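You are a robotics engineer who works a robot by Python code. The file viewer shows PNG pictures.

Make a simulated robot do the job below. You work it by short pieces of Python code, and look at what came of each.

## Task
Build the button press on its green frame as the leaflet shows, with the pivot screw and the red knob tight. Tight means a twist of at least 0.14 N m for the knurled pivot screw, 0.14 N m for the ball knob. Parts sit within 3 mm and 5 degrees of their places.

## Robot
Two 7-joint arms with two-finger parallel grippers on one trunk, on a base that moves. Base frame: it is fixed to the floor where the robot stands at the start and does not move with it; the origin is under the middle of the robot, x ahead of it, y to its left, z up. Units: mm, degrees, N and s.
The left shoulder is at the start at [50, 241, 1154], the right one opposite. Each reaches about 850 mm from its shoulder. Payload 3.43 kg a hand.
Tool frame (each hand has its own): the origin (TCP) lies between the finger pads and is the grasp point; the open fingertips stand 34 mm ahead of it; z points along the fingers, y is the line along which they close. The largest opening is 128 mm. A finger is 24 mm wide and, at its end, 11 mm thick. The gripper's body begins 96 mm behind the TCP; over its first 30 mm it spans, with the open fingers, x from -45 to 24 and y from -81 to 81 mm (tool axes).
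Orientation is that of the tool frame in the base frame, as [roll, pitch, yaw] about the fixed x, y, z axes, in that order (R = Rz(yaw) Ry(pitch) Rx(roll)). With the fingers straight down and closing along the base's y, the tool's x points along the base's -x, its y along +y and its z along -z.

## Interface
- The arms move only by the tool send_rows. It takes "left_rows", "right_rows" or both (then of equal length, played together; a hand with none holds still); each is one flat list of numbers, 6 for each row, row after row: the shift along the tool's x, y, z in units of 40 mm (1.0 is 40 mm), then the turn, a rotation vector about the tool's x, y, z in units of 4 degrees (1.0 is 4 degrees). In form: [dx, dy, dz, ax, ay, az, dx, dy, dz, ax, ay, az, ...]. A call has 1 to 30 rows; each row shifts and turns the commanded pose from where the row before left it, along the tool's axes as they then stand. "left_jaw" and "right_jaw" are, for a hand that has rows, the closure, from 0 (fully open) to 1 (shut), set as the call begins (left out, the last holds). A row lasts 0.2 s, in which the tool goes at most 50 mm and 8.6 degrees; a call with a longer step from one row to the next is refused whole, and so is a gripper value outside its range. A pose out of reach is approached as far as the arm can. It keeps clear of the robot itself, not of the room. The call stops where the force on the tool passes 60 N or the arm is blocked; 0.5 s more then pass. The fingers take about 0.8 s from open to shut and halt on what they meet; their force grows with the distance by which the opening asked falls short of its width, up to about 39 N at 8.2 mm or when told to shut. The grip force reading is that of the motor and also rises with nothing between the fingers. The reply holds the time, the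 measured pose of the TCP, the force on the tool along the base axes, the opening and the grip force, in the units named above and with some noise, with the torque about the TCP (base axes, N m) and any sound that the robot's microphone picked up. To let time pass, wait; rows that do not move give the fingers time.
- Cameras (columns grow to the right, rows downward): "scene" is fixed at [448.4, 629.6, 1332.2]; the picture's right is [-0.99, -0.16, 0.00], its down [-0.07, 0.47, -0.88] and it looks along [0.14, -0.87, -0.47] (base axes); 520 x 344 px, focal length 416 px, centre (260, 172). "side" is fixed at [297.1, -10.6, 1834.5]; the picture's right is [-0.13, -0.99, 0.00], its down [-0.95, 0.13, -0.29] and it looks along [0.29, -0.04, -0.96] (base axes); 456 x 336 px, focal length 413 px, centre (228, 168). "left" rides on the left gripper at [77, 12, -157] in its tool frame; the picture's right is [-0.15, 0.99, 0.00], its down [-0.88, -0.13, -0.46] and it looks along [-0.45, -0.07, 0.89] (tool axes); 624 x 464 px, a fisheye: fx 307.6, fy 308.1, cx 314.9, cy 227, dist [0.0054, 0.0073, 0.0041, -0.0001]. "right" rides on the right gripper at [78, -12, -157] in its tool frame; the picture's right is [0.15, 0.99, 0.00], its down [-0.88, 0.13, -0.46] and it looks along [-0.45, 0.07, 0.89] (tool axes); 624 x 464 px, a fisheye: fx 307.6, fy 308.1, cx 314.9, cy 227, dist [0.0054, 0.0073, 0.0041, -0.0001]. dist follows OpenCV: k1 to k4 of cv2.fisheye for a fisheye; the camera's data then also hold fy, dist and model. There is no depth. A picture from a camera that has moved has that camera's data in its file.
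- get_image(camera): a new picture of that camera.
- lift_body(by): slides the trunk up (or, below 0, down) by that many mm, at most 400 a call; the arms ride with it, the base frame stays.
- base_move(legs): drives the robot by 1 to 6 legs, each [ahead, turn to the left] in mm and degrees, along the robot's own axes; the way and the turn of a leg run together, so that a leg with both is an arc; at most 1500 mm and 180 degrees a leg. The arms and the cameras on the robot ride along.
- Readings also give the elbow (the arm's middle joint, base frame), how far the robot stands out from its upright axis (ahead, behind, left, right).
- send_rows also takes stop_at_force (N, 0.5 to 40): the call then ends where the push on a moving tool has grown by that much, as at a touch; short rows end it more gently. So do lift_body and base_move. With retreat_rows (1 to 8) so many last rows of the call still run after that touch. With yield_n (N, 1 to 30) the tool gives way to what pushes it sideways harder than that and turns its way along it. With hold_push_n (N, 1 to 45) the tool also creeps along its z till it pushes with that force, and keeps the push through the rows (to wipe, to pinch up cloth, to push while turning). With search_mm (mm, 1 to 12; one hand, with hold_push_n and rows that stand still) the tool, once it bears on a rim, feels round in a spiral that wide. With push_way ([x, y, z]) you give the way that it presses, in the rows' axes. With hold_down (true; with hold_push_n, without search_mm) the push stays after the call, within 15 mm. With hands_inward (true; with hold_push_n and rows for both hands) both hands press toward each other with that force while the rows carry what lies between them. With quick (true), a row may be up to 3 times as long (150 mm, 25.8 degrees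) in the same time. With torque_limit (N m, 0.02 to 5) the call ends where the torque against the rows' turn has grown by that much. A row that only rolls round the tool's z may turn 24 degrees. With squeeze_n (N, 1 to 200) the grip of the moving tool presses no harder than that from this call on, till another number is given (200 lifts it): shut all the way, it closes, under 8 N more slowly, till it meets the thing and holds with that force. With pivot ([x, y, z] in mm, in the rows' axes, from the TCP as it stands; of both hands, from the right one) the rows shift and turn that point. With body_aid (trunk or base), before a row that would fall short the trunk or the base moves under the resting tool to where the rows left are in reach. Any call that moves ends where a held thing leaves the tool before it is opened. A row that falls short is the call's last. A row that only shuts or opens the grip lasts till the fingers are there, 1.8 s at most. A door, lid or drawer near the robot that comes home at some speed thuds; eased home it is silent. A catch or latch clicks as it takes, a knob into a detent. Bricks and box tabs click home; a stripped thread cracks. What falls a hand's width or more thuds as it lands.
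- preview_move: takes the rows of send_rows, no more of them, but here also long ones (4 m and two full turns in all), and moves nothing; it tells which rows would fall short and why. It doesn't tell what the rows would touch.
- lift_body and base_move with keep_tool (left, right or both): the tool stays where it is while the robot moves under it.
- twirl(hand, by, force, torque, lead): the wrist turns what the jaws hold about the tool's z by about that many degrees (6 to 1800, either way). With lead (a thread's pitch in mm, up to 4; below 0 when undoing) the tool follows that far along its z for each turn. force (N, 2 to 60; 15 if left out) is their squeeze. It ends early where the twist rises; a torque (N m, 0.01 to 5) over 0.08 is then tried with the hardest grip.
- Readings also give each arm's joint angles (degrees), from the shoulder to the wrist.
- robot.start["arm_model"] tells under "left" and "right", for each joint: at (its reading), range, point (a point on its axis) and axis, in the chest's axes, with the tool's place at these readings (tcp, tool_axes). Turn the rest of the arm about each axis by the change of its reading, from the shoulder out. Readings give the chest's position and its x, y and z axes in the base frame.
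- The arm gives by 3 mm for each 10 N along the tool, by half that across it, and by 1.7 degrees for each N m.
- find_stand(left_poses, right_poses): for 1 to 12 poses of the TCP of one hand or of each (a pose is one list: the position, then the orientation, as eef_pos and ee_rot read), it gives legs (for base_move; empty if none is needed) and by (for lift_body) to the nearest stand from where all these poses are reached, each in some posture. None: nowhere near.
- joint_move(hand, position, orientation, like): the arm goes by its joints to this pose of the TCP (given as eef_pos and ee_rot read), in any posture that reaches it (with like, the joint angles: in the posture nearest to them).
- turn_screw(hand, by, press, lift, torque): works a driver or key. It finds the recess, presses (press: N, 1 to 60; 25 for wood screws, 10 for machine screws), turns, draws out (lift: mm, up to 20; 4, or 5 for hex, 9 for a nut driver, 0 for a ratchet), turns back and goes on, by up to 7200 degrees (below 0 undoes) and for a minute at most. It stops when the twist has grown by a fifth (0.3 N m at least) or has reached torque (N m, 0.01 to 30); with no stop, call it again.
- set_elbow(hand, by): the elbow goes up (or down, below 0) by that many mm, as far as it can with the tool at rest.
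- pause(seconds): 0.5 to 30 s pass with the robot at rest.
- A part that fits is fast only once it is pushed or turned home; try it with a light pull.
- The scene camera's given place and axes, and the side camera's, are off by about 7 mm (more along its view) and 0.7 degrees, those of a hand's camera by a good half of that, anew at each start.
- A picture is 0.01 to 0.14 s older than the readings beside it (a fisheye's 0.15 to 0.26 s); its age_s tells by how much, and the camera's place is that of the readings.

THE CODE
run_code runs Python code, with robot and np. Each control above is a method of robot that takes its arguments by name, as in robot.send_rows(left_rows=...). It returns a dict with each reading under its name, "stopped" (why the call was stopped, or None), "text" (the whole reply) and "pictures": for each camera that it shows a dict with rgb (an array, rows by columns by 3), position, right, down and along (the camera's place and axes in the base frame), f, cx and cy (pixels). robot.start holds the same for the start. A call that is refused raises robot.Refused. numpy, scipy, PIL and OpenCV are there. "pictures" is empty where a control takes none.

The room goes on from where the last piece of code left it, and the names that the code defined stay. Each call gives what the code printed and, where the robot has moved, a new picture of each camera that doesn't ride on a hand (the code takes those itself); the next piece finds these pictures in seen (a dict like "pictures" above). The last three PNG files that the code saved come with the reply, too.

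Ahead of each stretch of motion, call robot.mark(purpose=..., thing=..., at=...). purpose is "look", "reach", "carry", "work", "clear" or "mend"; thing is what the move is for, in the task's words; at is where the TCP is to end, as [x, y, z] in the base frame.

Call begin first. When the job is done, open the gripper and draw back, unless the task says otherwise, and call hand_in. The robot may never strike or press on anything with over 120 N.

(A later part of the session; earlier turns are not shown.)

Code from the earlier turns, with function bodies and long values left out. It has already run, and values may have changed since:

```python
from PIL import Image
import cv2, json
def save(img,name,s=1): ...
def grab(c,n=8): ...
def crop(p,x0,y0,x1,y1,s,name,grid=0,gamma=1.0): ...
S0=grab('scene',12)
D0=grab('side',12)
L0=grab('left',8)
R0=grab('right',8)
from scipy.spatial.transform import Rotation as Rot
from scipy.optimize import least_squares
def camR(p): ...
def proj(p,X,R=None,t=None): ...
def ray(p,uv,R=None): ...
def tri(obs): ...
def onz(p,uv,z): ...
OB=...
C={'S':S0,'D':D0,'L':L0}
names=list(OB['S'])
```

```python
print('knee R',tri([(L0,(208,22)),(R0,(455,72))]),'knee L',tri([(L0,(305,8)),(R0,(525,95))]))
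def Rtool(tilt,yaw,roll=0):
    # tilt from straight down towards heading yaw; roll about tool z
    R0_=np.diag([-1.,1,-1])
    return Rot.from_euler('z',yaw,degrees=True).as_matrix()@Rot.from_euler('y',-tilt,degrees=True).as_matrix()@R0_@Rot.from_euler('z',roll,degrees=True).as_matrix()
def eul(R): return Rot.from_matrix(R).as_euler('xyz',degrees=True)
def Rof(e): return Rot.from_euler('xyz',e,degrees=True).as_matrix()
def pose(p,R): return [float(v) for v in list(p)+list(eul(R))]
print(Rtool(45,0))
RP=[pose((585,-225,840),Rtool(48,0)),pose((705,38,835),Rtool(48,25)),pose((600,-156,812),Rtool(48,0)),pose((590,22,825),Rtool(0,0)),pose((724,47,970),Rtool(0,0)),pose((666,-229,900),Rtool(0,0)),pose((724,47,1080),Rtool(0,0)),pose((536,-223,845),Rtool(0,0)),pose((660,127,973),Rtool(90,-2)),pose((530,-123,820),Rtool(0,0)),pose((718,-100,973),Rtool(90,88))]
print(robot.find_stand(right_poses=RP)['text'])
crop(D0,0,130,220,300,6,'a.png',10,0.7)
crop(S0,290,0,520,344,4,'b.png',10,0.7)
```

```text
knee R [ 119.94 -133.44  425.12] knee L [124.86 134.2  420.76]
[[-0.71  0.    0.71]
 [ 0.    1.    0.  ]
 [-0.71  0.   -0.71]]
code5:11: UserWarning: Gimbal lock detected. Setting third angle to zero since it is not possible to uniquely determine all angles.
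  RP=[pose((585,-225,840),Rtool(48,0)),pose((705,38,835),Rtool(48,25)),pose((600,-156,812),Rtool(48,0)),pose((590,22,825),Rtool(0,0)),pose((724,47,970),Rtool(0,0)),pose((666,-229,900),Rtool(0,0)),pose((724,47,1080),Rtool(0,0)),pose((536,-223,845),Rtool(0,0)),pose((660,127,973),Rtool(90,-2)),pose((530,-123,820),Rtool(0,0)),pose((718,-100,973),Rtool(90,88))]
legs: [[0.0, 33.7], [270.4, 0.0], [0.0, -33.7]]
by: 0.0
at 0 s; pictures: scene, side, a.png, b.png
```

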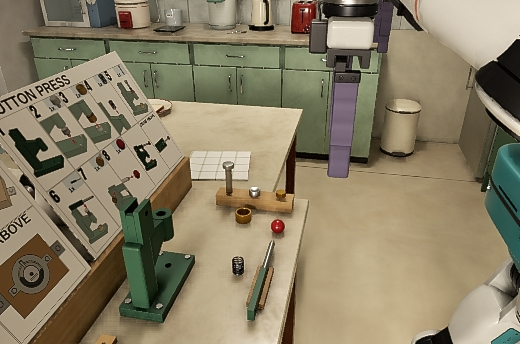

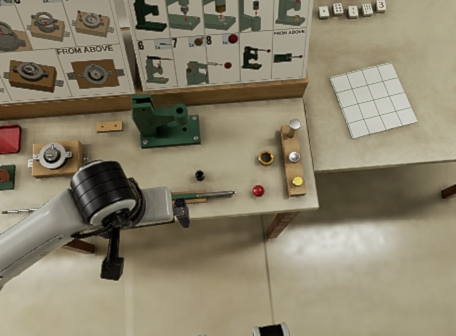

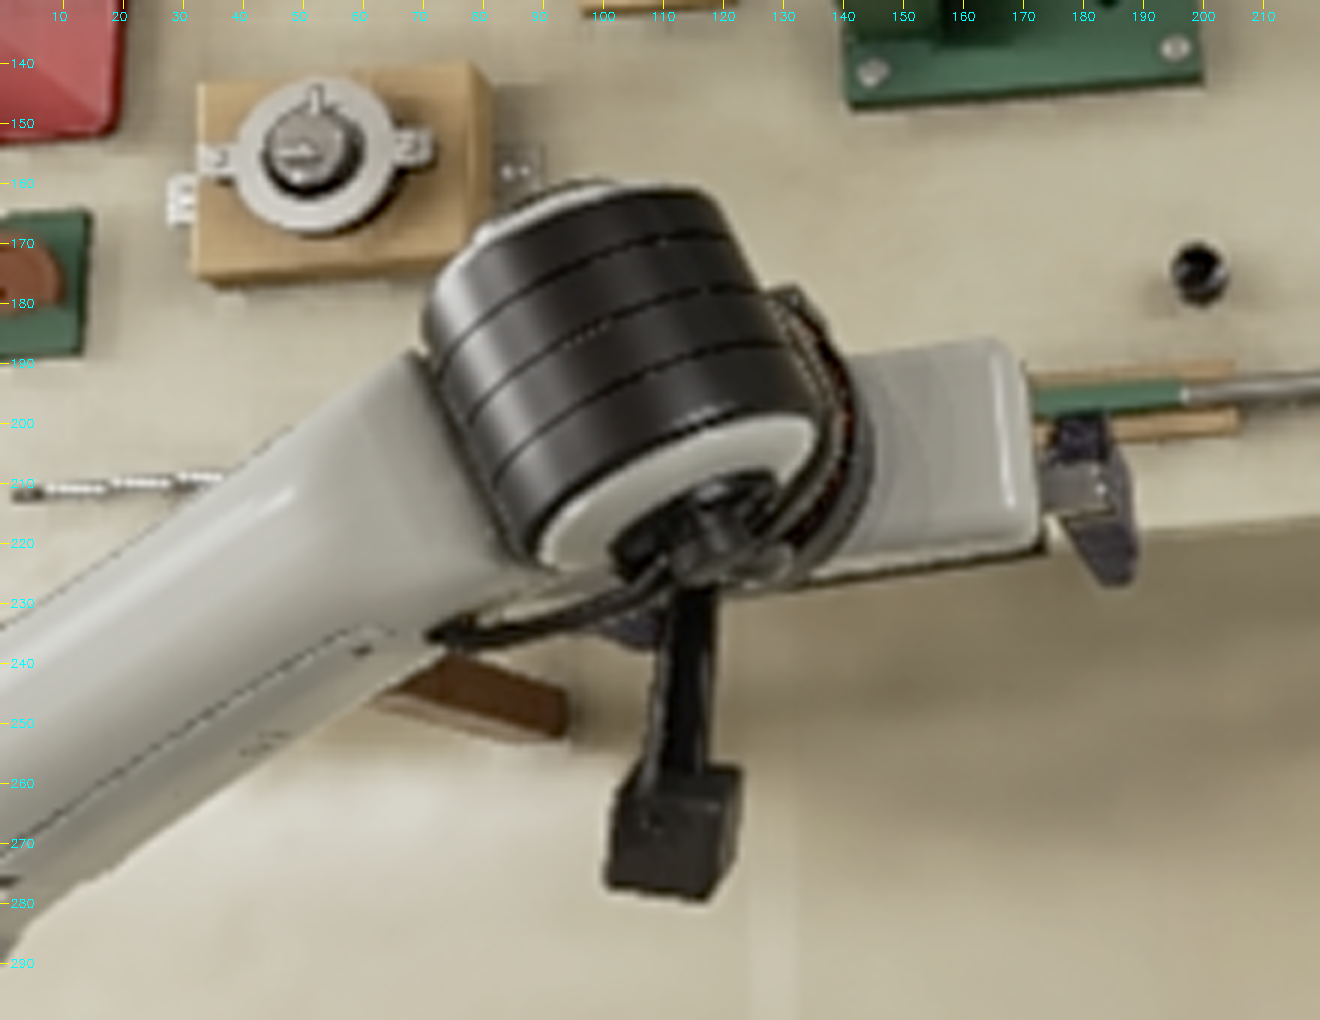

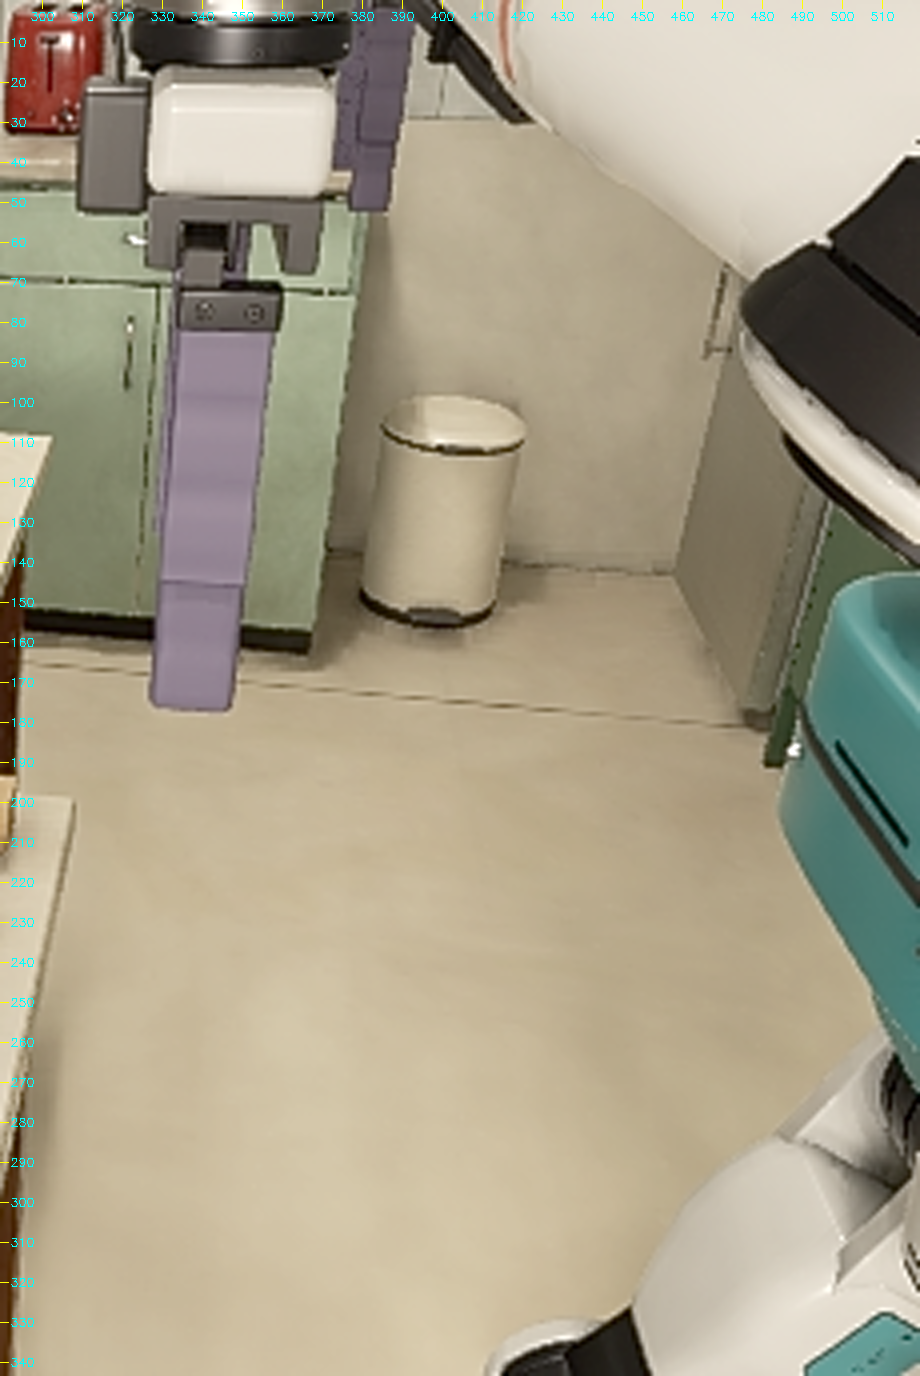

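```python
import warnings; warnings.filterwarnings('ignore')
AM=robot.start['arm_model']
def fk(h,q,chest=(0,0,1153),full=False):
    m=AM[h]; T=np.eye(4); pts=[]
    for i in range(7):
        p=np.array(m['point'][i]); a=np.array(m['axis'][i]); a=a/np.linalg.norm(a)
        pts.append(T[:3,:3]@p+T[:3,3]+chest)
        Ri=Rot.from_rotvec(a*np.radians(q[i]-m['at'][i])).as_matrix()
        Ti=np.eye(4);Ti[:3,:3]=Ri;Ti[:3,3]=p-Ri@p; T=T@Ti
    p=T[:3,:3]@np.array(m['tcp'])+T[:3,3]+chest; R=T[:3,:3]@np.array(m['tool_axes']).T
    return (p,R,pts) if full else (p,R)
def ik(h,p,R,q0,chest,w=0.02,wm=0.0):
    rg=np.array(AM[h]['range']);mid=rg.mean(1);half=(rg[:,1]-rg[:,0])/2
    q0=np.clip(np.array(q0,float),rg[:,0]+1.01,rg[:,1]-1.01)
    def f(q):
        pp,RR=fk(h,q,chest)
        return np.r_[pp-p,Rot.from_matrix(RR.T@R).as_rotvec()*300,w*(q-q0),wm*((q-mid)/half)**4]
    s=least_squares(f,q0,bounds=(rg[:,0]+1,rg[:,1]-1),max_nfev=60)
    return s.x,np.linalg.norm(s.fun[:6])
from scipy.spatial.transform import Slerp
def simpath(h,q,poses,chest,names=None,n=6):
    q=np.array(q,float); p0,R0_=fk(h,q,chest)
    for k,(p1,R1) in enumerate(poses):
        sl=Slerp([0,1],Rot.from_matrix([R0_,R1])); worst=0
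        for t in np.linspace(0,1,n+1)[1:]:
            q,e=ik(h,p0+(np.array(p1)-p0)*t,sl(t).as_matrix(),q,chest,wm=1.0); worst=max(worst,e)
        pts=fk(h,q,chest,True)[2]
        print(names[k] if names else k,'err %.1f/%.1f'%(e,worst),q.round(0),'elbow',pts[3].round(0),'wrist',pts[5].round(0))
        p0,R0_=np.array(p1,float),R1
    return q
qR=robot.start['right_joint angles'];qL=robot.start['left_joint angles']
for fw,dz in [(210,0),(210,-60)]:
    ch=np.array([fw,0,1153+dz]);print('---',fw,dz)
    simpath('right',qR,[((585,-225,840),Rtool(48,0)),((705,38,835),Rtool(48,25)),((600,-156,812),Rtool(48,0)),((666,-229,900),Rtool(0,0)),((724,47,1080),Rtool(0,0)),((724,47,1080),Rtool(15,25)),((536,-223,845),Rtool(0,0)),((660,127,973),Rtool(90,-2)),((530,-123,820),Rtool(0,30)),((718,-100,973),Rtool(90,88))],ch,'die dieP slv ram ramP ramP2 scr scrP ball ballP'.split())
    simpath('left',qL,[((590,22,825),Rtool(0,-20)),((724,47,970),Rtool(0,-20)),((535,45,825),Rtool(0,-92)),((722,60,1000),Rtool(0,-92))],ch,'spr sprP lev levP'.split())
```

```text
--- 210 0
die err 15.6/44.0 [ -5.  50. -36. 143.  -6. -76.  60.] elbow [ 256. -472.  945.] wrist [ 420. -223.  986.]
dieP err 0.0/0.0 [ 28.  11. -56. 109.   3. -75.  37.] elbow [ 416. -286.  888.] wrist [546. -36. 993.]
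slv err 0.0/0.0 [  0.  34. -47. 137. -16. -83.  56.] elbow [ 274. -403.  888.] wrist [ 425. -156.  970.]
ram err 0.0/0.0 [  66.   46.  -62.  104.   76. -104.   53.] elbow [ 474. -451. 1070.] wrist [ 666. -229. 1136.]
ramP err 0.0/0.0 [111.  -6. -93.  50. 109. -99.  57.] elbow [ 547. -190. 1261.] wrist [ 724.   47. 1316.]
ramP2 err 0.0/0.0 [114.   5. -95.  75. 104. -83.  44.] elbow [ 544. -251. 1279.] wrist [ 669.   21. 1308.]
scr err 0.0/0.0 [  93.   59. -110.  132.   80.  -76.   74.] elbow [ 437. -497. 1156.] wrist [ 536. -223. 1081.]
scrP err 14.7/14.7 [  86.  -22. -121.   94.   10. -114.  123.] elbow [ 540. -109. 1125.] wrist [435. 130. 976.]
ball err 0.0/0.0 [  87.   37. -108.  127.   76.  -76.   62.] elbow [ 518. -413. 1135.] wrist [ 530. -123. 1056.]
ballP err 0.0/0.0 [ 39.  40. -40.  80. 141. -66. -87.] elbow [ 425. -432.  971.] wrist [ 710. -336.  973.]
spr err 0.0/0.0 [  91.   16. -108.  104.  -93.   73. -111.] elbow [ 563.  307. 1152.] wrist [ 590.   22. 1061.]
sprP err 0.0/0.0 [ 102.   14.  -99.   76.  -77.   88. -140.] elbow [ 559.  298. 1215.] wrist [ 724.   47. 1206.]
lev err 3.2/3.2 [ 106.   13. -124.  118.  -90.   57. -171.] elbow [ 557.  295. 1225.] wrist [ 531.   45. 1061.]
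levP err 131.8/131.8 [ 104.   20.  -94.  106.  -90.   88. -171.] elbow [ 550.  327. 1223.] wrist [ 595.   30. 1212.]
--- 210 -60
die err 52.9/54.7 [  4.  40. -29. 143.   5. -89.  47.] elbow [ 296. -434.  852.] wrist [ 459. -215.  978.]
dieP err 0.0/30.0 [ 28.   4. -47. 114.   3. -86.  28.] elbow [ 418. -250.  825.] wrist [546. -36. 993.]
slv err 8.8/8.8 [ -2.  21. -36. 143. -16. -92.  38.] elbow [ 268. -340.  799.] wrist [ 431. -151.  966.]
ram err 0.0/2.6 [  81.   47.  -70.  104.   87. -104.   55.] elbow [ 483. -456. 1063.] wrist [ 666. -229. 1136.]
ramP err 0.0/0.0 [ 118.  -11.  -96.   38.  116. -105.   51.] elbow [ 527. -164. 1232.] wrist [ 724.   47. 1316.]
ramP2 err 0.0/0.0 [121.   3. -95.  67. 110. -88.  39.] elbow [ 528. -238. 1250.] wrist [ 669.   21. 1308.]
scr err 0.0/0.0 [ 105.   60. -109.  134.   91.  -80.   73.] elbow [ 429. -499. 1131.] wrist [ 536. -223. 1081.]
scrP err 12.7/12.7 [ 100.  -22. -117.  100.   22. -114.  125.] elbow [ 538. -108. 1133.] wrist [432. 127. 979.]
ball err 0.0/0.0 [  98.   38. -106.  129.   88.  -77.   61.] elbow [ 515. -416. 1124.] wrist [ 530. -123. 1056.]
ballP err 0.0/0.0 [ 44.  44. -42.  86. 143. -63. -80.] elbow [ 433. -447.  938.] wrist [ 710. -336.  973.]
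spr err 0.0/0.0 [  99.   17. -105.  106.  -85.   75. -112.] elbow [ 560.  312. 1135.] wrist [ 590.   22. 1061.]
sprP err 0.0/0.0 [ 109.   13.  -99.   73.  -70.   91. -142.] elbow [ 550.  292. 1192.] wrist [ 724.   47. 1206.]
lev err 10.0/10.0 [  99.   21. -105.  122.  -90.   76. -171.] elbow [ 554.  332. 1134.] wrist [ 525.   42. 1060.]
levP err 137.9/137.9 [  94.   17.  -71.  101.  -90.  110. -171.] elbow [ 561.  313. 1123.] wrist [ 597.   32. 1224.]
at 0 s; pictures: none, as the robot has not moved
```

```python
import time
def _K(a): return np.array([[0,-a[2],a[1]],[a[2],0,-a[0]],[-a[1],a[0],0]])
MD={}
for h in AM:
    m=AM[h]; ax=np.array(m['axis']); ax/=np.linalg.norm(ax,axis=1)[:,None]
    MD[h]=dict(ax=ax,pt=np.array(m['point']),K=[_K(a) for a in ax],K2=[_K(a)@_K(a) for a in ax],at=np.array(m['at']),tcp=np.array(m['tcp']),R=np.array(m['tool_axes']).T,rg=np.array(m['range']))
I3=np.eye(3)
def fkj(h,q):
    m=MD[h];R=I3;t=np.zeros(3);A=np.zeros((7,3));Pp=np.zeros((7,3));d=np.radians(q-m['at'])
    for i in range(7):
        A[i]=R@m['ax'][i];Pp[i]=R@m['pt'][i]+t
        R=R@(I3+np.sin(d[i])*m['K'][i]+(1-np.cos(d[i]))*m['K2'][i]); t=Pp[i]-R@m['pt'][i]
    p=R@m['tcp']+t
    J=np.vstack([np.cross(A,p-Pp).T,A.T*300])*np.pi/180
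    return p,R@m['R'],J,Pp
def rv(R):
    v=np.array([R[2,1]-R[1,2],R[0,2]-R[2,0],R[1,0]-R[0,1]])/2; s=np.linalg.norm(v); return v if s<1e-9 else v/s*np.arctan2(s,(np.trace(R)-1)/2)
def ik2(h,p,R,q,it=40,k=1.0):
    rg=MD[h]['rg'];q=np.array(q,float)
    for i in range(it):
        pp,RR,J,Pp=fkj(h,q); e=np.r_[p-pp,rv(R@RR.T)*300]
        Ji=J.T@np.linalg.inv(J@J.T+0.02*np.eye(6))
        g=np.exp(-(q-rg[:,0])/10)-np.exp(-(rg[:,1]-q)/10)
        dq=Ji@e+(np.eye(7)-Ji@J)@(g/(np.abs(g).max()+0.02)*5*k)*(i<it-4)
        dq*=min(1,15/np.abs(dq).max()); q=np.clip(q+dq,rg[:,0],rg[:,1])
    pp,RR,J,Pp=fkj(h,q); e=np.r_[p-pp,rv(R@RR.T)*300]
    return q,np.linalg.norm(e),np.minimum(q-rg[:,0],rg[:,1]-q).min(),Pp
def tip2tcp(tip,R,back=28): return np.array(tip,float)-R[:,2]*back
def mk(name,tip,t,y,r=0): R=Rtool(t,y,r); return name,tip2tcp(tip,R),R
SEQ=[mk('die',(602,-225,820),45,10),mk('dieP',(723,47,815),45,15),mk('slv',(617,-156,795),45,10),mk('spr',(590,22,800),45,15),mk('sprP',(724,47,945),45,15),mk('ram',(666,-229,882),45,10),mk('ramP',(724,47,1060),45,15),mk('lev',(535,45,797),10,88),mk('levP',(722,60,1010),10,88),mk('scr',(536,-223,815),0,0),mk('scrP0',(665,127,973),90,-2),mk('scrP',(705,125,973),90,-2),mk('ball',(530,-123,790),0,45),mk('ballP',(718,-75,973),90,88)]
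def evalstand(x,y,hd,dz,show=False,seq=SEQ,h='right',q=qR):
    Rb=Rot.from_euler('z',hd,degrees=True).as_matrix(); ch=np.array([x,y,1153+dz]); out=[]
    for n,p,R in seq:
        q,e,mg,Pp=ik2(h,Rb.T@(p-ch),Rb.T@R,q)
        out.append(mg-e)
        if show: print(n,'e %.1f m %.0f'%(e,mg),q.round(0),'elb',(Rb@Pp[3]+ch).round(0),'wr',(Rb@Pp[5]+ch).round(0))
    return np.array(out)
t=time.time();res=[]
for x in (100,140,180):
  for y in (0,50,100,150):
    for hd in (0,15):
        o=evalstand(x,y,hd,0); res.append((o.min(),x,y,hd,o))
res.sort(key=lambda r:-r[0])
print([s[0] for s in SEQ])
for r in res: print(r[1:4],r[4].round(0))
print(time.time()-t)
```

```text
['die', 'dieP', 'slv', 'spr', 'sprP', 'ram', 'ramP', 'lev', 'levP', 'scr', 'scrP0', 'scrP', 'ball', 'ballP']
(140, 150, 0) [19. 37. 18. 12. 30. 26. 33. 30. 28. 33. 13. 34. 28. 12.]
(100, 150, 15) [19. 31. 16.  7. 24. 25. 27. 25. 27. 30.  7. 28. 24. 13.]
(140, 0, 0) [ 9. 35. 16. 26. 37. 16. 37. 36. 12. 27.  6. 13. 32. 34.]
(180, 150, 0) [13. 28. 12.  5. 21. 19. 24. 22. 31. 24.  8. 28. 19. 19.]
(140, 100, 0) [14. 40. 15. 15. 34. 21. 36. 34. 28. 29.  5. 25. 27. 21.]
(100, 100, 0) [21. 48. 23. 22. 43. 29. 45. 43. 21. 37. 14. 30. 34.  5.]
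(140, 50, 0) [11. 44. 15. 20. 39. 18. 41. 39. 24. 28.  3. 17. 29. 28.]
(100, 100, 15) [13. 34. 13. 10. 27. 19. 30. 28. 28. 26.  2. 20. 23. 22.]
(140, 150, 15) [13. 23. 10.  1. 16. 18. 19. 17. 29. 22.  5. 22. 15. 20.]
(100, 0, 15) [ 6. 42. 12. 20. 38. 13. 39. 39. 28. 23.  1.  7. 26. 29.]
(140, 100, 15) [ 7. 26.  7.  4. 19. 12. 22. 20. 30. 18. -0. 29. 14. 26.]
(180, 100, 0) [ 8. 32.  9.  9. 25. 13. 28. 26. 31. 21. -1. 27. 19. 26.]
(140, 0, 15) [-3. 37.  5. 15. 30.  5. 33. 31. 31. 14. -5.  3. 18. 19.]
(180, 0, 0) [  2.  37.   9.  21.  34.   8.  38.  37.  22.  19. -11.   9.  23.  37.]
(100, 50, 15) [  9.  39.  11.  14.  32.  15.  34.  33.  29.  24. -12.   8.  23.  26.]
(100, 150, 0) [ 26.  46.  25.  19.  39.  34.  42.  40.  24.  37.  20.  37.  33. -20.]
(180, 50, 15) [-29.  24.  -6.   5.  16.   0.  19.  18.  33.   7.  -7.  -2.   7. -30.]
(140, 50, 15) [  2.  31.   5.   9.  24.   7.  26.  25.  31.  15. -30.   2.  15.  10.]
(180, 50, 0) [  4.  37.   8.  14.  30.  10.  33.  31.  31.  19. -32.   3.  20.  31.]
(180, 150, 15) [  9.  16.   5. -33.   7.  12.  11.   9.  29.  15.   6.  18.   8.   6.]
(180, 0, 15) [-61.  30.  -3.  11.  23. -27.  26.  24.  33.   6. -12.   0.  10.   5.]
(180, 100, 15) [   2.   19.    1.   -3.   11.    5.   14.   12.   31.   10. -146.   10.    7.    7.]
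(100, 50, 0) [  18.   40.   22.   26.   43.   26.   44.   44.   -6. -955. -240. -248.   14. -550.]
(100, 0, 0) [   17.    32.    23.    32.    35.    25.    35.    35.   -23.  -904. -1439.    10.  -314.    27.]
1.8445801734924316
at 0 s; pictures: none, as the robot has not moved
```

```python
evalstand(140,0,0,0,True)
print();evalstand(140,0,0,50,True)
# rectify the leaflet from both fixed cameras
src=np.float32([[115,51],[184.5,157],[95,260.5],[-32,131]])
def warp(p,quad,W,H,name):
    M=cv2.getPerspectiveTransform(np.float32([[0,0],[W,0],[W,H],[0,H]]),np.float32(quad)-0.5)
    im=cv2.warpPerspective(p['rgb'],M,(W,H),flags=cv2.INTER_CUBIC|cv2.WARP_INVERSE_MAP)
    Image.fromarray((255*(im/255.)**0.7).astype(np.uint8)).save(name)
warp(S0,[[-28,108],[115,51],[184.5,157],[95,260.5]],1500,1000,'a.png')
crop(D0,235,25,310,80,16,'b.png',0,0.6)
```

```text
die e 0.0 m 9 [ 20.  63. -49. 135.  17. -64.  59.] elb [ 256. -511. 1013.] wr [ 418. -257. 1007.]
dieP e 0.0 m 35 [ 55.  12. -76.  92.  17. -73.  63.] elb [ 445. -285.  981.] wr [ 543.   -1. 1002.]
slv e 0.0 m 16 [ 42.  51. -76. 128.  10. -71.  72.] elb [ 334. -471. 1002.] wr [ 433. -188.  982.]
spr e 0.0 m 26 [ 47.  19. -85. 118.   6. -88.  75.] elb [ 411. -325.  952.] wr [410. -26. 987.]
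sprP e 0.0 m 37 [ 86.  14. -89.  99.  43. -76.  75.] elb [ 495. -298. 1132.] wr [ 544.   -1. 1132.]
ram e 0.0 m 16 [ 77.  66. -94. 128.  35. -58.  69.] elb [ 331. -516. 1120.] wr [ 482. -261. 1069.]
ramP e 0.0 m 37 [109.  14. -94.  96.  65. -72.  74.] elb [ 480. -295. 1249.] wr [ 544.   -1. 1247.]
lev e 0.0 m 36 [ 83.  13. -99.  98.  82. -70.  -2.] elb [ 493. -294. 1110.] wr [ 533.   -1. 1057.]
levP e 0.0 m 12 [103. -11. -93.  29. 108. -92. -47.] elb [ 483. -164. 1220.] wr [ 720.   14. 1270.]
scr e 0.0 m 27 [  91.   53. -105.  117.   84.  -77.   64.] elb [ 392. -477. 1150.] wr [ 536. -223. 1079.]
scrP0 e 0.0 m 6 [  74.  -15. -111.   88.   -9. -109.  108.] elb [ 471. -142. 1065.] wr [401. 136. 973.]
scrP e 0.0 m 13 [ 58. -10. -94.  82. -31. -96.  92.] elb [ 446. -166.  993.] wr [441. 134. 973.]
ball e 0.0 m 32 [  82.   36. -100.  112.   79.  -79.   33.] elb [ 450. -406. 1114.] wr [ 530. -123. 1054.]
ballP e 0.0 m 34 [ 46.  25. -28.  56. 126. -81. -86.] elb [ 409. -362.  969.] wr [ 709. -339.  973.]

die e 0.0 m 16 [ 18.  61. -54. 128.   9. -58.  63.] elb [ 252. -504. 1050.] wr [ 418. -257. 1007.]
dieP e 0.0 m 34 [ 49.  11. -76.  87.  11. -68.  62.] elb [ 426. -278. 1005.] wr [ 543.   -1. 1002.]
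slv e 0.0 m 22 [ 35.  49. -75. 122.   3. -65.  72.] elb [ 318. -463. 1027.] wr [ 433. -188.  982.]
spr e 0.0 m 32 [ 36.  19. -80. 112.  -3. -81.  70.] elb [ 367. -323.  961.] wr [410. -26. 987.]
sprP e 0.0 m 37 [ 74.  14. -84.  97.  32. -77.  71.] elb [ 484. -296. 1119.] wr [ 544.   -1. 1132.]
ram e 0.0 m 20 [ 62.  64. -87. 124.  26. -56.  69.] elb [ 327. -511. 1133.] wr [ 482. -261. 1069.]
ramP e 0.0 m 37 [100.  14. -94.  98.  56. -73.  76.] elb [ 491. -297. 1256.] wr [ 544.   -1. 1247.]
lev e 0.0 m 36 [ 74.  13. -99.  94.  74. -69.  -4.] elb [ 484. -291. 1118.] wr [ 533.   -1. 1057.]
levP e 0.0 m 15 [ 98.  -8. -92.  36. 104. -87. -44.] elb [ 492. -179. 1243.] wr [ 720.   14. 1270.]
scr e 0.0 m 30 [  81.   52. -103.  114.   76.  -74.   64.] elb [ 393. -473. 1165.] wr [ 536. -223. 1079.]
scrP0 e 0.0 m 11 [  56.  -12. -103.   81.  -30. -102.   99.] elb [ 435. -157. 1032.] wr [401. 136. 973.]
scrP e 0.0 m 12 [ 47. -11. -90.  76. -43. -89.  92.] elb [ 411. -164.  999.] wr [441. 134. 973.]
ball e 0.0 m 36 [ 73.  35. -97. 108.  71. -78.  31.] elb [ 442. -403. 1121.] wr [ 530. -123. 1054.]
ballP e 0.0 m 31 [ 46.  22. -29.  47. 126. -84. -95.] elb [ 411. -349. 1013.] wr [ 709. -339.  973.]
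at 0 s; pictures: a.png, b.png
```

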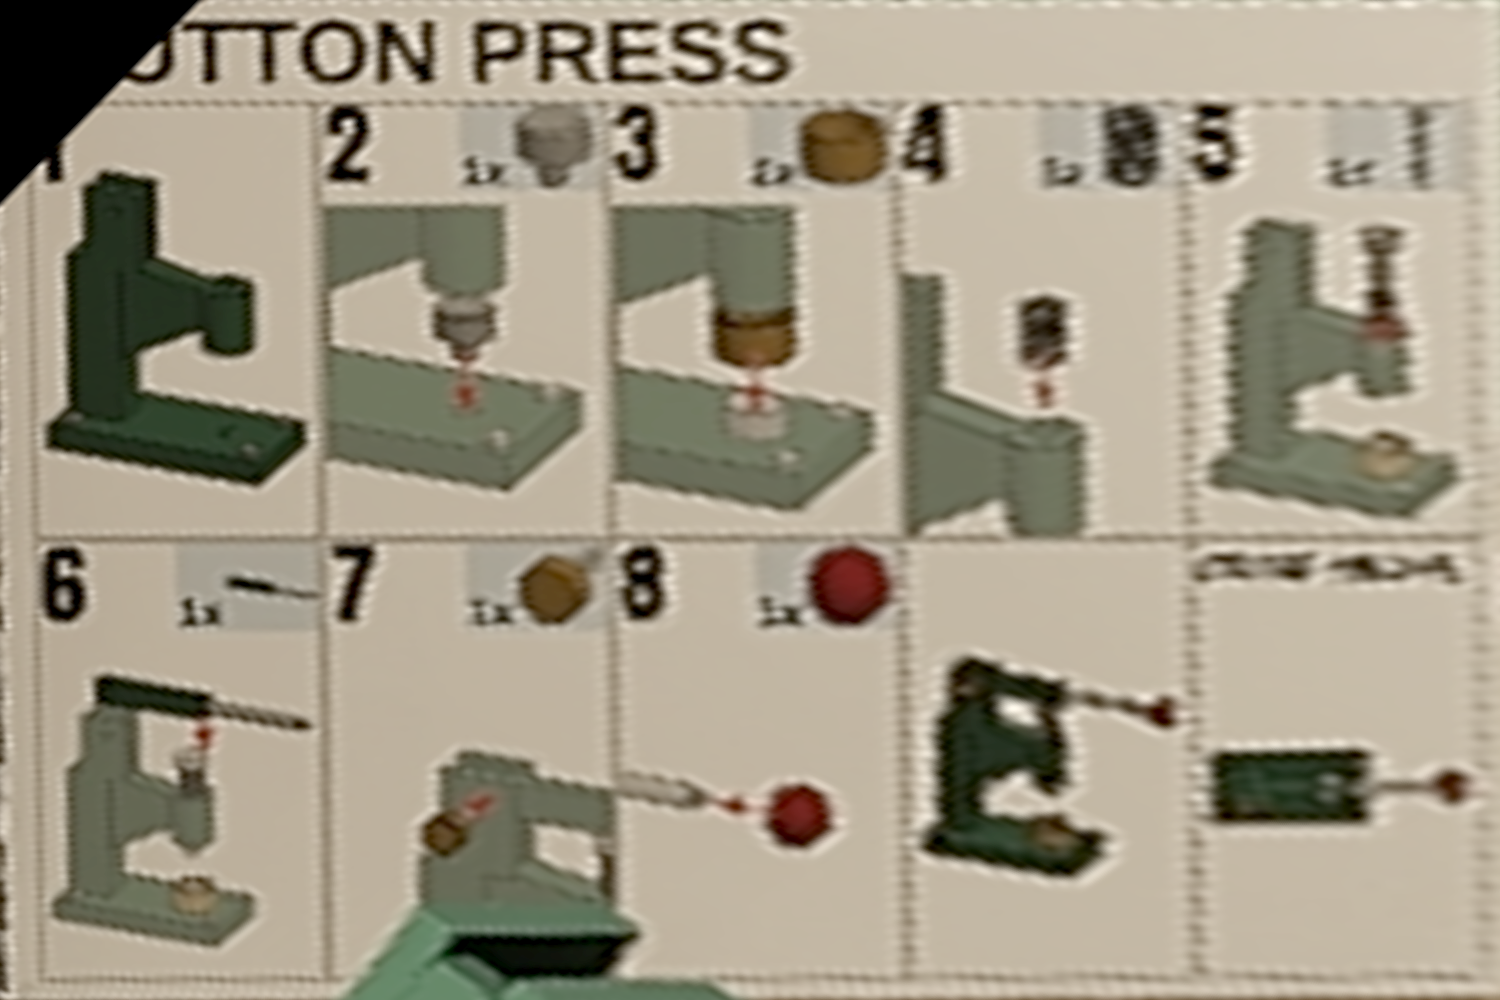

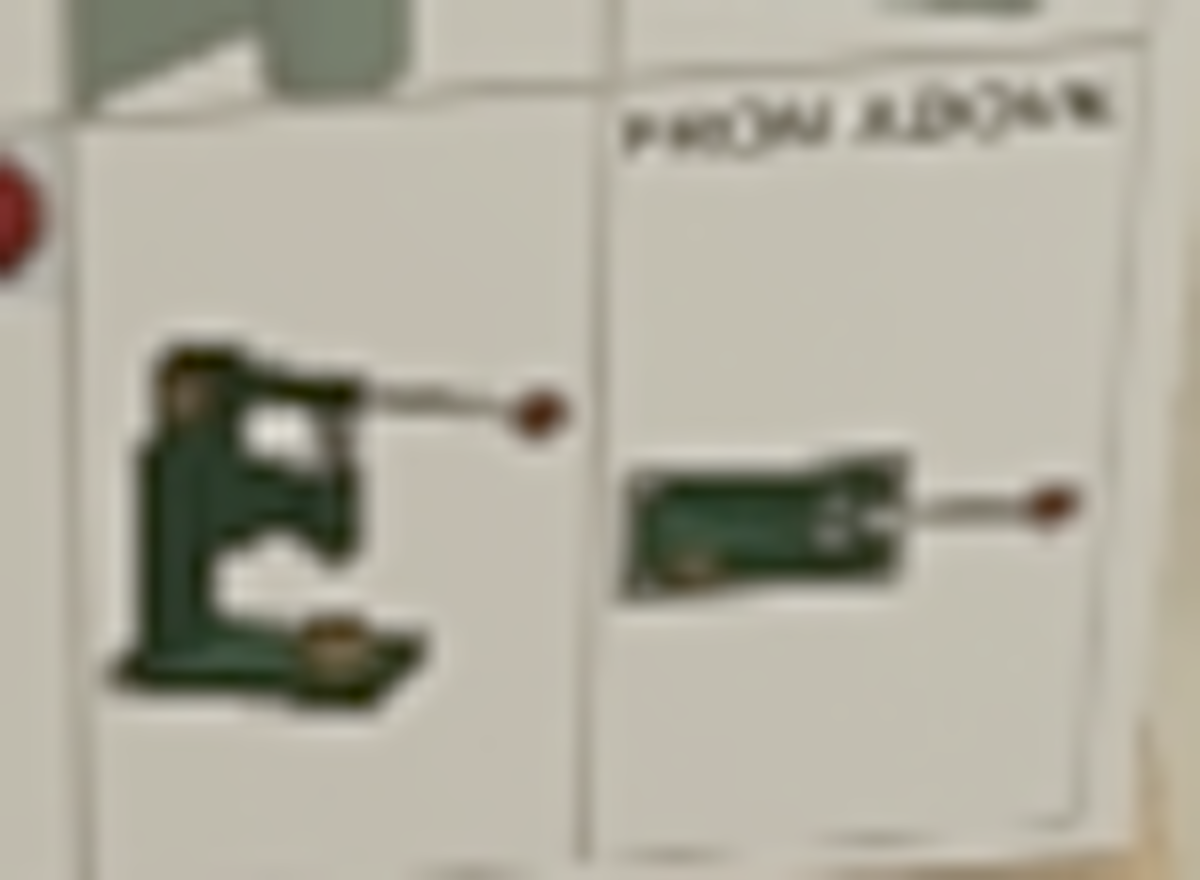

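```python
from scipy.interpolate import CubicSpline
from scipy.ndimage import gaussian_filter1d
def grab(c,n=6):
    ims=[];rs=[];ps=[]
    for i in range(n):
        r=robot.get_image(camera=c);p=r['pictures'][c];rs.append(r);ps.append(p)
        ims.append(p['rgb'].astype(np.float32))
    q=dict(p); q['rgb']=np.clip(np.mean(ims,0)+0.5,0,255).astype(np.uint8); q['name']=c
    for k in ('position','right','down','along'): q[k]=np.mean([p[k] for p in ps],0)
    for h in ('left','right'):
        if h+'_eef_pos' in rs[0]:
            q[h+'_p']=np.mean([r[h+'_eef_pos'] for r in rs],0); q[h+'_sd']=np.std([r[h+'_eef_pos'] for r in rs],0)
            q[h+'_R']=Rot.from_euler('xyz',[r[h+'_ee_rot'] for r in rs],degrees=True).mean().as_matrix()
            q[h+'_gap']=np.mean([r[h+'_finger_gap'] for r in rs])
            q[h+'_F']=np.mean([r[h+'_wrist_force'] for r in rs],0); q[h+'_T']=np.mean([r[h+'_ft_torque'] for r in rs],0)
    q['last']=rs[-1]
    return q
R0b=grab('right',6);L0b=grab('left',6)
print(R0b['last'].keys()); print({k:v for k,v in R0b.items() if k not in('rgb','last')})
robot.mark(purpose='reach',thing='lower die',at=[582,-225,840])
r=robot.base_move(legs=[[140,0]]); print(r['text'])
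```

```text
dict_keys(['stopped', 'text', 'taken', 'pictures'])
{'position': array([ 234.4, -529.9, 1307.5]), 'right': array([-0.15,  0.99,  0.  ]), 'down': array([0.88, 0.13, 0.46]), 'along': array([ 0.45,  0.07, -0.89]), 'f': 307.6, 'cx': 314.9, 'cy': 227.0, 'fy': 308.1, 'dist': array([ 0.01,  0.01,  0.  , -0.  ]), 'model': 'fisheye', 'age_s': 0.183, 'name': 'right'}
time_s: 1.6
left_eef_pos: [564.5, 117.1, 1129.0]
left_ee_rot: [179.9, 0.0, -179.9]
left_wrist_force: [-0.3, -0.1, 0.1]
left_ft_torque: [0.01, 0.01, -0.01]
left_finger_gap: 128.1
left_grip_force: 0.0
left_joint angles: [114.7, 29.5, -83.7, 93.5, -66.6, 106.3, -111.4]
left_elbow: [441.4, 377.0, 1274.3]
right_eef_pos: [450.8, -517.4, 1149.3]
right_ee_rot: [-179.9, 0.0, 179.9]
right_wrist_force: [1.1, -0.1, 0.1]
right_ft_torque: [0.02, 0.01, 0.02]
right_finger_gap: 128.2
right_grip_force: 0.0
right_joint angles: [17.5, 114.0, 3.2, 93.7, 115.6, -108.9, 5.0]
right_elbow: [172.0, -523.2, 1281.2]
trunk travel left (down, up): [-325.0, 76.0]
robot x, y, heading: [140.6, -2.5, 0.1]
stands out: [470.0, 280.0, 439.0, 599.0]
chest position: [139.7, 0.5, 1153.8]
chest axes: [[1.0, 0.0, -0.0004], [0.0, 1.0, 0.0], [0.0004, 0.0, 1.0]]
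at 2 s; pictures: scene, side
```

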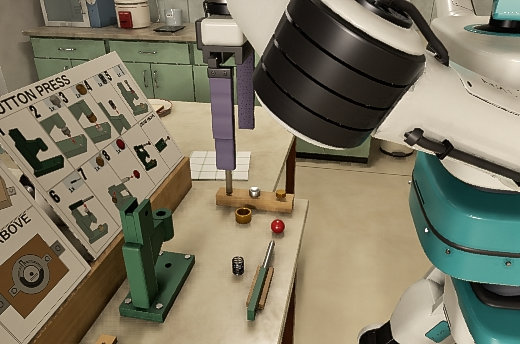

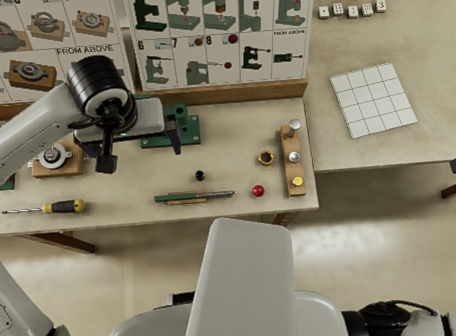

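```python
L1=grab('left',6);R1=grab('right',6);S1=grab('scene');D1=grab('side')
np.set_printoptions(precision=4)
for p in (L1,R1): print(p['position'],p['right'],p['down'],p['along'])
rr=robot.get_image(camera='right');print(rr['taken'],rr['text'])
np.set_printoptions(precision=2)
crop(L1,100,70,460,310,4,'a.png',10,0.8)
crop(R1,300,100,624,340,4,'b.png',10,0.8)
crop(D1,140,170,250,220,12,'c.png',10,0.8)
```

```text
[ 484.8  128.  1286. ] [ 0.1468  0.9891 -0.0003] [ 0.8803 -0.1305  0.4562] [ 0.4512 -0.0672 -0.8899]
[ 374.2 -528.7 1307.1] [-0.1454  0.9893  0.0009] [0.8813 0.1291 0.4547] [ 0.4497  0.0668 -0.8906]
 taken
at 2 s; pictures: a.png, b.png, c.png
```

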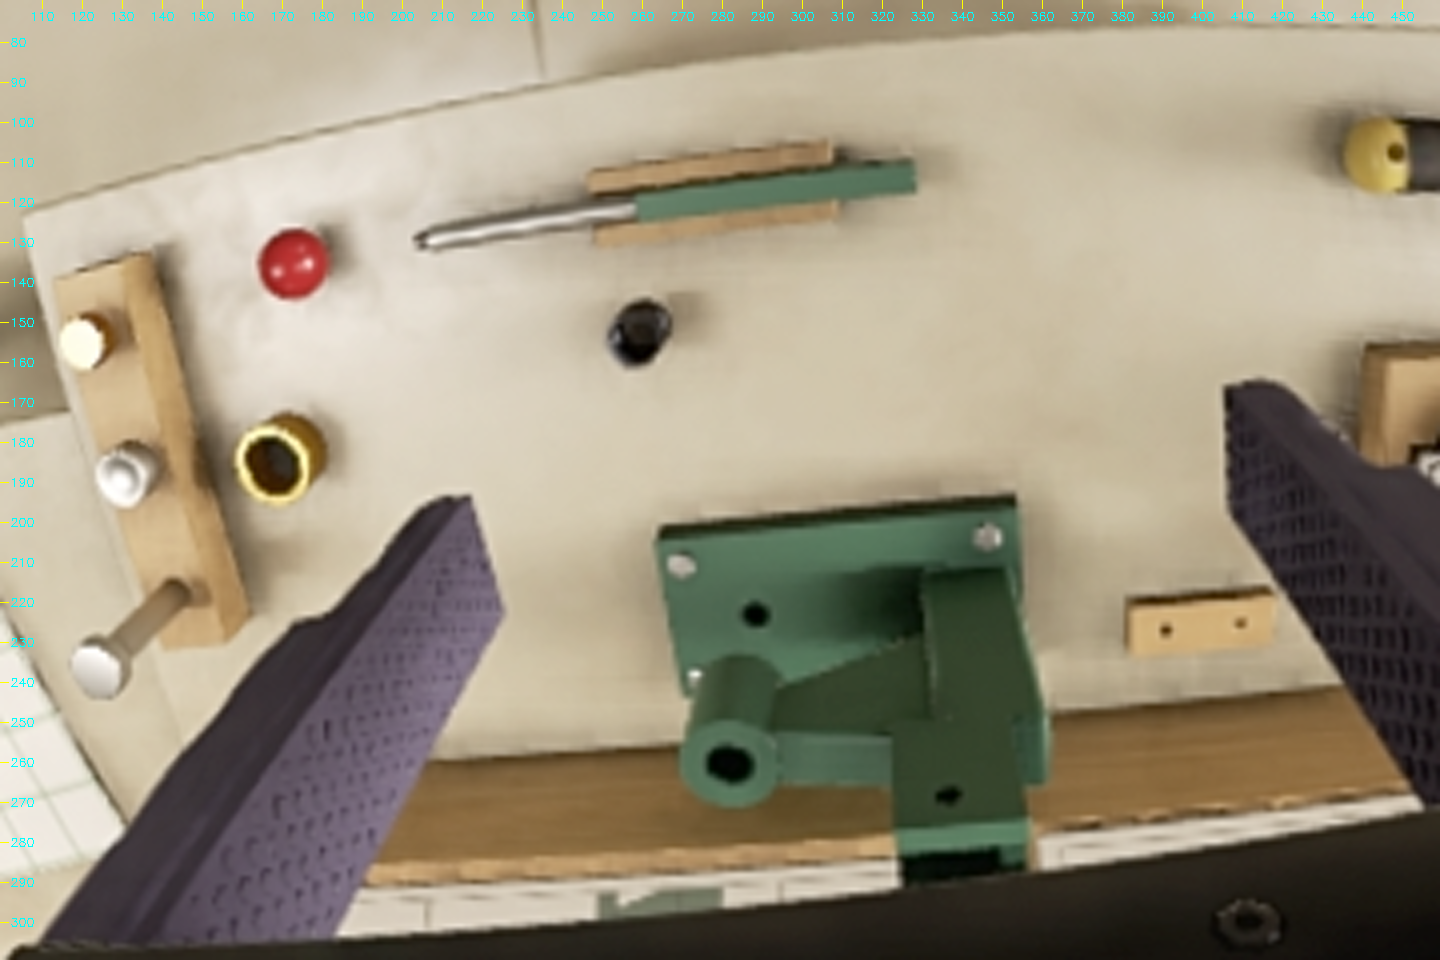

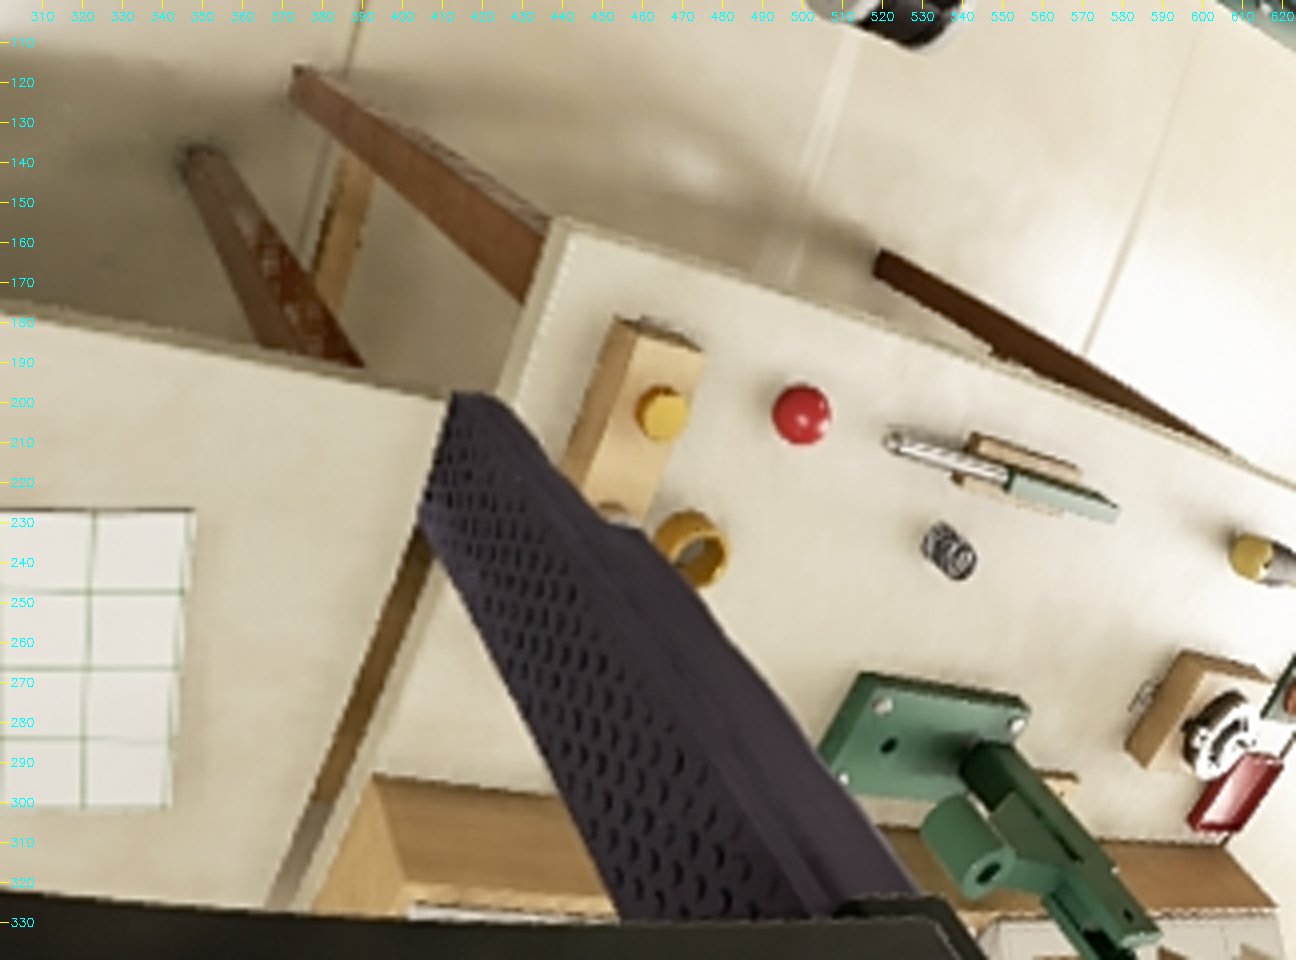

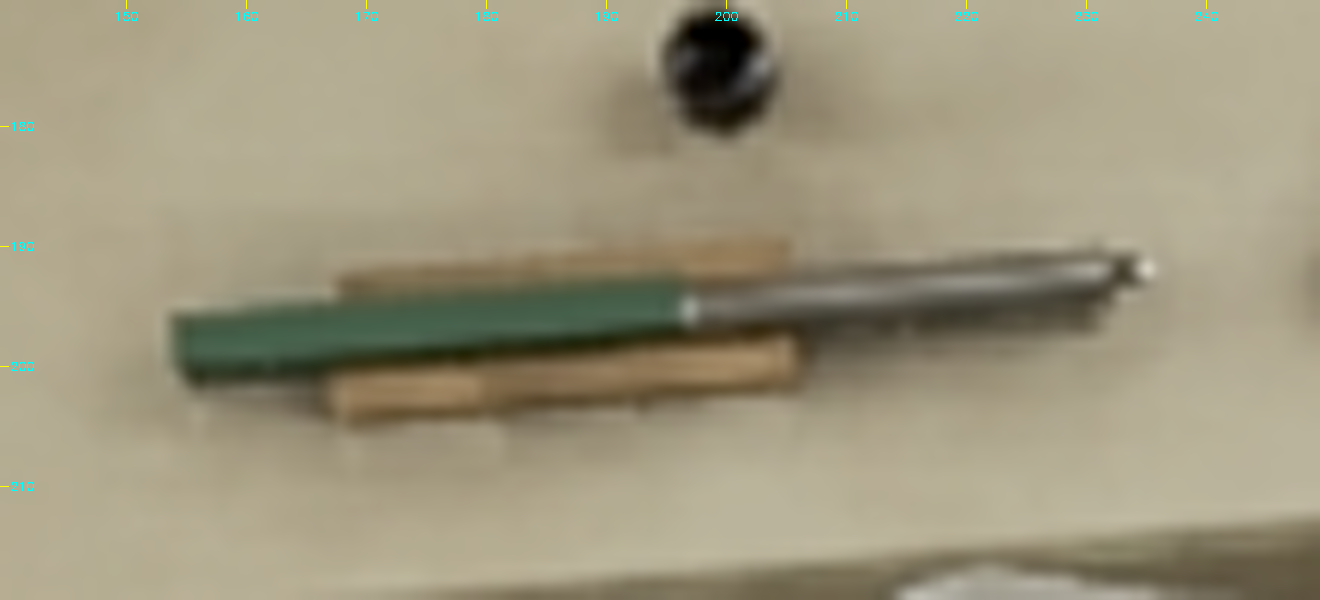

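```python
st=robot.start
def mount_of(p,pos,e):
    R=Rof(e); return R.T@(np.array(p['position'])-pos), R.T@camR(p)
MT={}
for h,(pa,pb) in dict(left=(L0,L1),right=(R0,R1)).items():
    a=mount_of(pa,st[h+'_eef_pos'],st[h+'_ee_rot']);b=mount_of(pb,r[h+'_eef_pos'],r[h+'_ee_rot'])
    print(h,a[0],b[0]); print(np.array2string(a[1].T,precision=4),np.array2string(b[1].T,precision=4))
    MT[h]=(np.array([77.,12,-157]) if h=='left' else np.array([78.,-12,-157]),Rot.from_matrix([a[1],b[1]]).mean().as_matrix())
def toolcam(h,mt=None):
    t,R=(mt or MT)[h]; q=dict(R0); q.update(position=t,right=R[:,0],down=R[:,1],along=R[:,2]); return q
def overlay(p,lines,x0,y0,x1,y1,s,name,cam=None,gamma=0.7,grid=10,pts=None):
    crop(p,x0,y0,x1,y1,s,name,grid,gamma); im=np.array(Image.open(name)); cam=cam or p
    for L in lines:
        uv=(proj(cam,np.array(L))-[x0,y0])*s-0.5
        cv2.polylines(im,[np.round(uv*16).astype(np.int32)],False,(0,255,255),1,cv2.LINE_AA,4)
    for X in (pts if pts is not None else []):
        uv=(proj(cam,np.array(X))[0]-[x0,y0])*s-0.5; cv2.drawMarker(im,tuple(int(v) for v in np.round(uv)),(255,0,255),cv2.MARKER_CROSS,9,1)
    Image.fromarray(im).save(name)
def seg(a,b,n=8): return np.linspace(a,b,n)
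def fingers(g): return [np.vstack([seg([12,s*g/2,-60],[12,s*g/2,34]),seg([-12,s*g/2,34],[-12,s*g/2,-60])]) for s in(1,-1)]
overlay(R1,fingers(128.2),120,150,260,290,8,'a.png',toolcam('right'),0.5)
overlay(R1,fingers(128.2),380,180,520,320,8,'b.png',toolcam('right'),0.5)
```

```text
left [  76.1    12.71 -158.81] [  79.68   11.31 -156.98]
[[-0.1482  0.989   0.003 ]
 [-0.8808 -0.1306 -0.4552]
 [-0.4497 -0.0701  0.8904]] [[-0.1485  0.9889  0.002 ]
 [-0.88   -0.1312 -0.4564]
 [-0.4511 -0.0696  0.8898]]
right [  77.68  -12.31 -157.38] [  76.58  -11.71 -157.78]
[[ 0.1488  0.9889 -0.0019]
 [-0.88    0.1315 -0.4564]
 [-0.4511  0.0696  0.8898]] [[ 0.1471  0.9891 -0.0026]
 [-0.881   0.1298 -0.4549]
 [-0.4496  0.0692  0.8905]]
at 2 s; pictures: a.png, b.png
```

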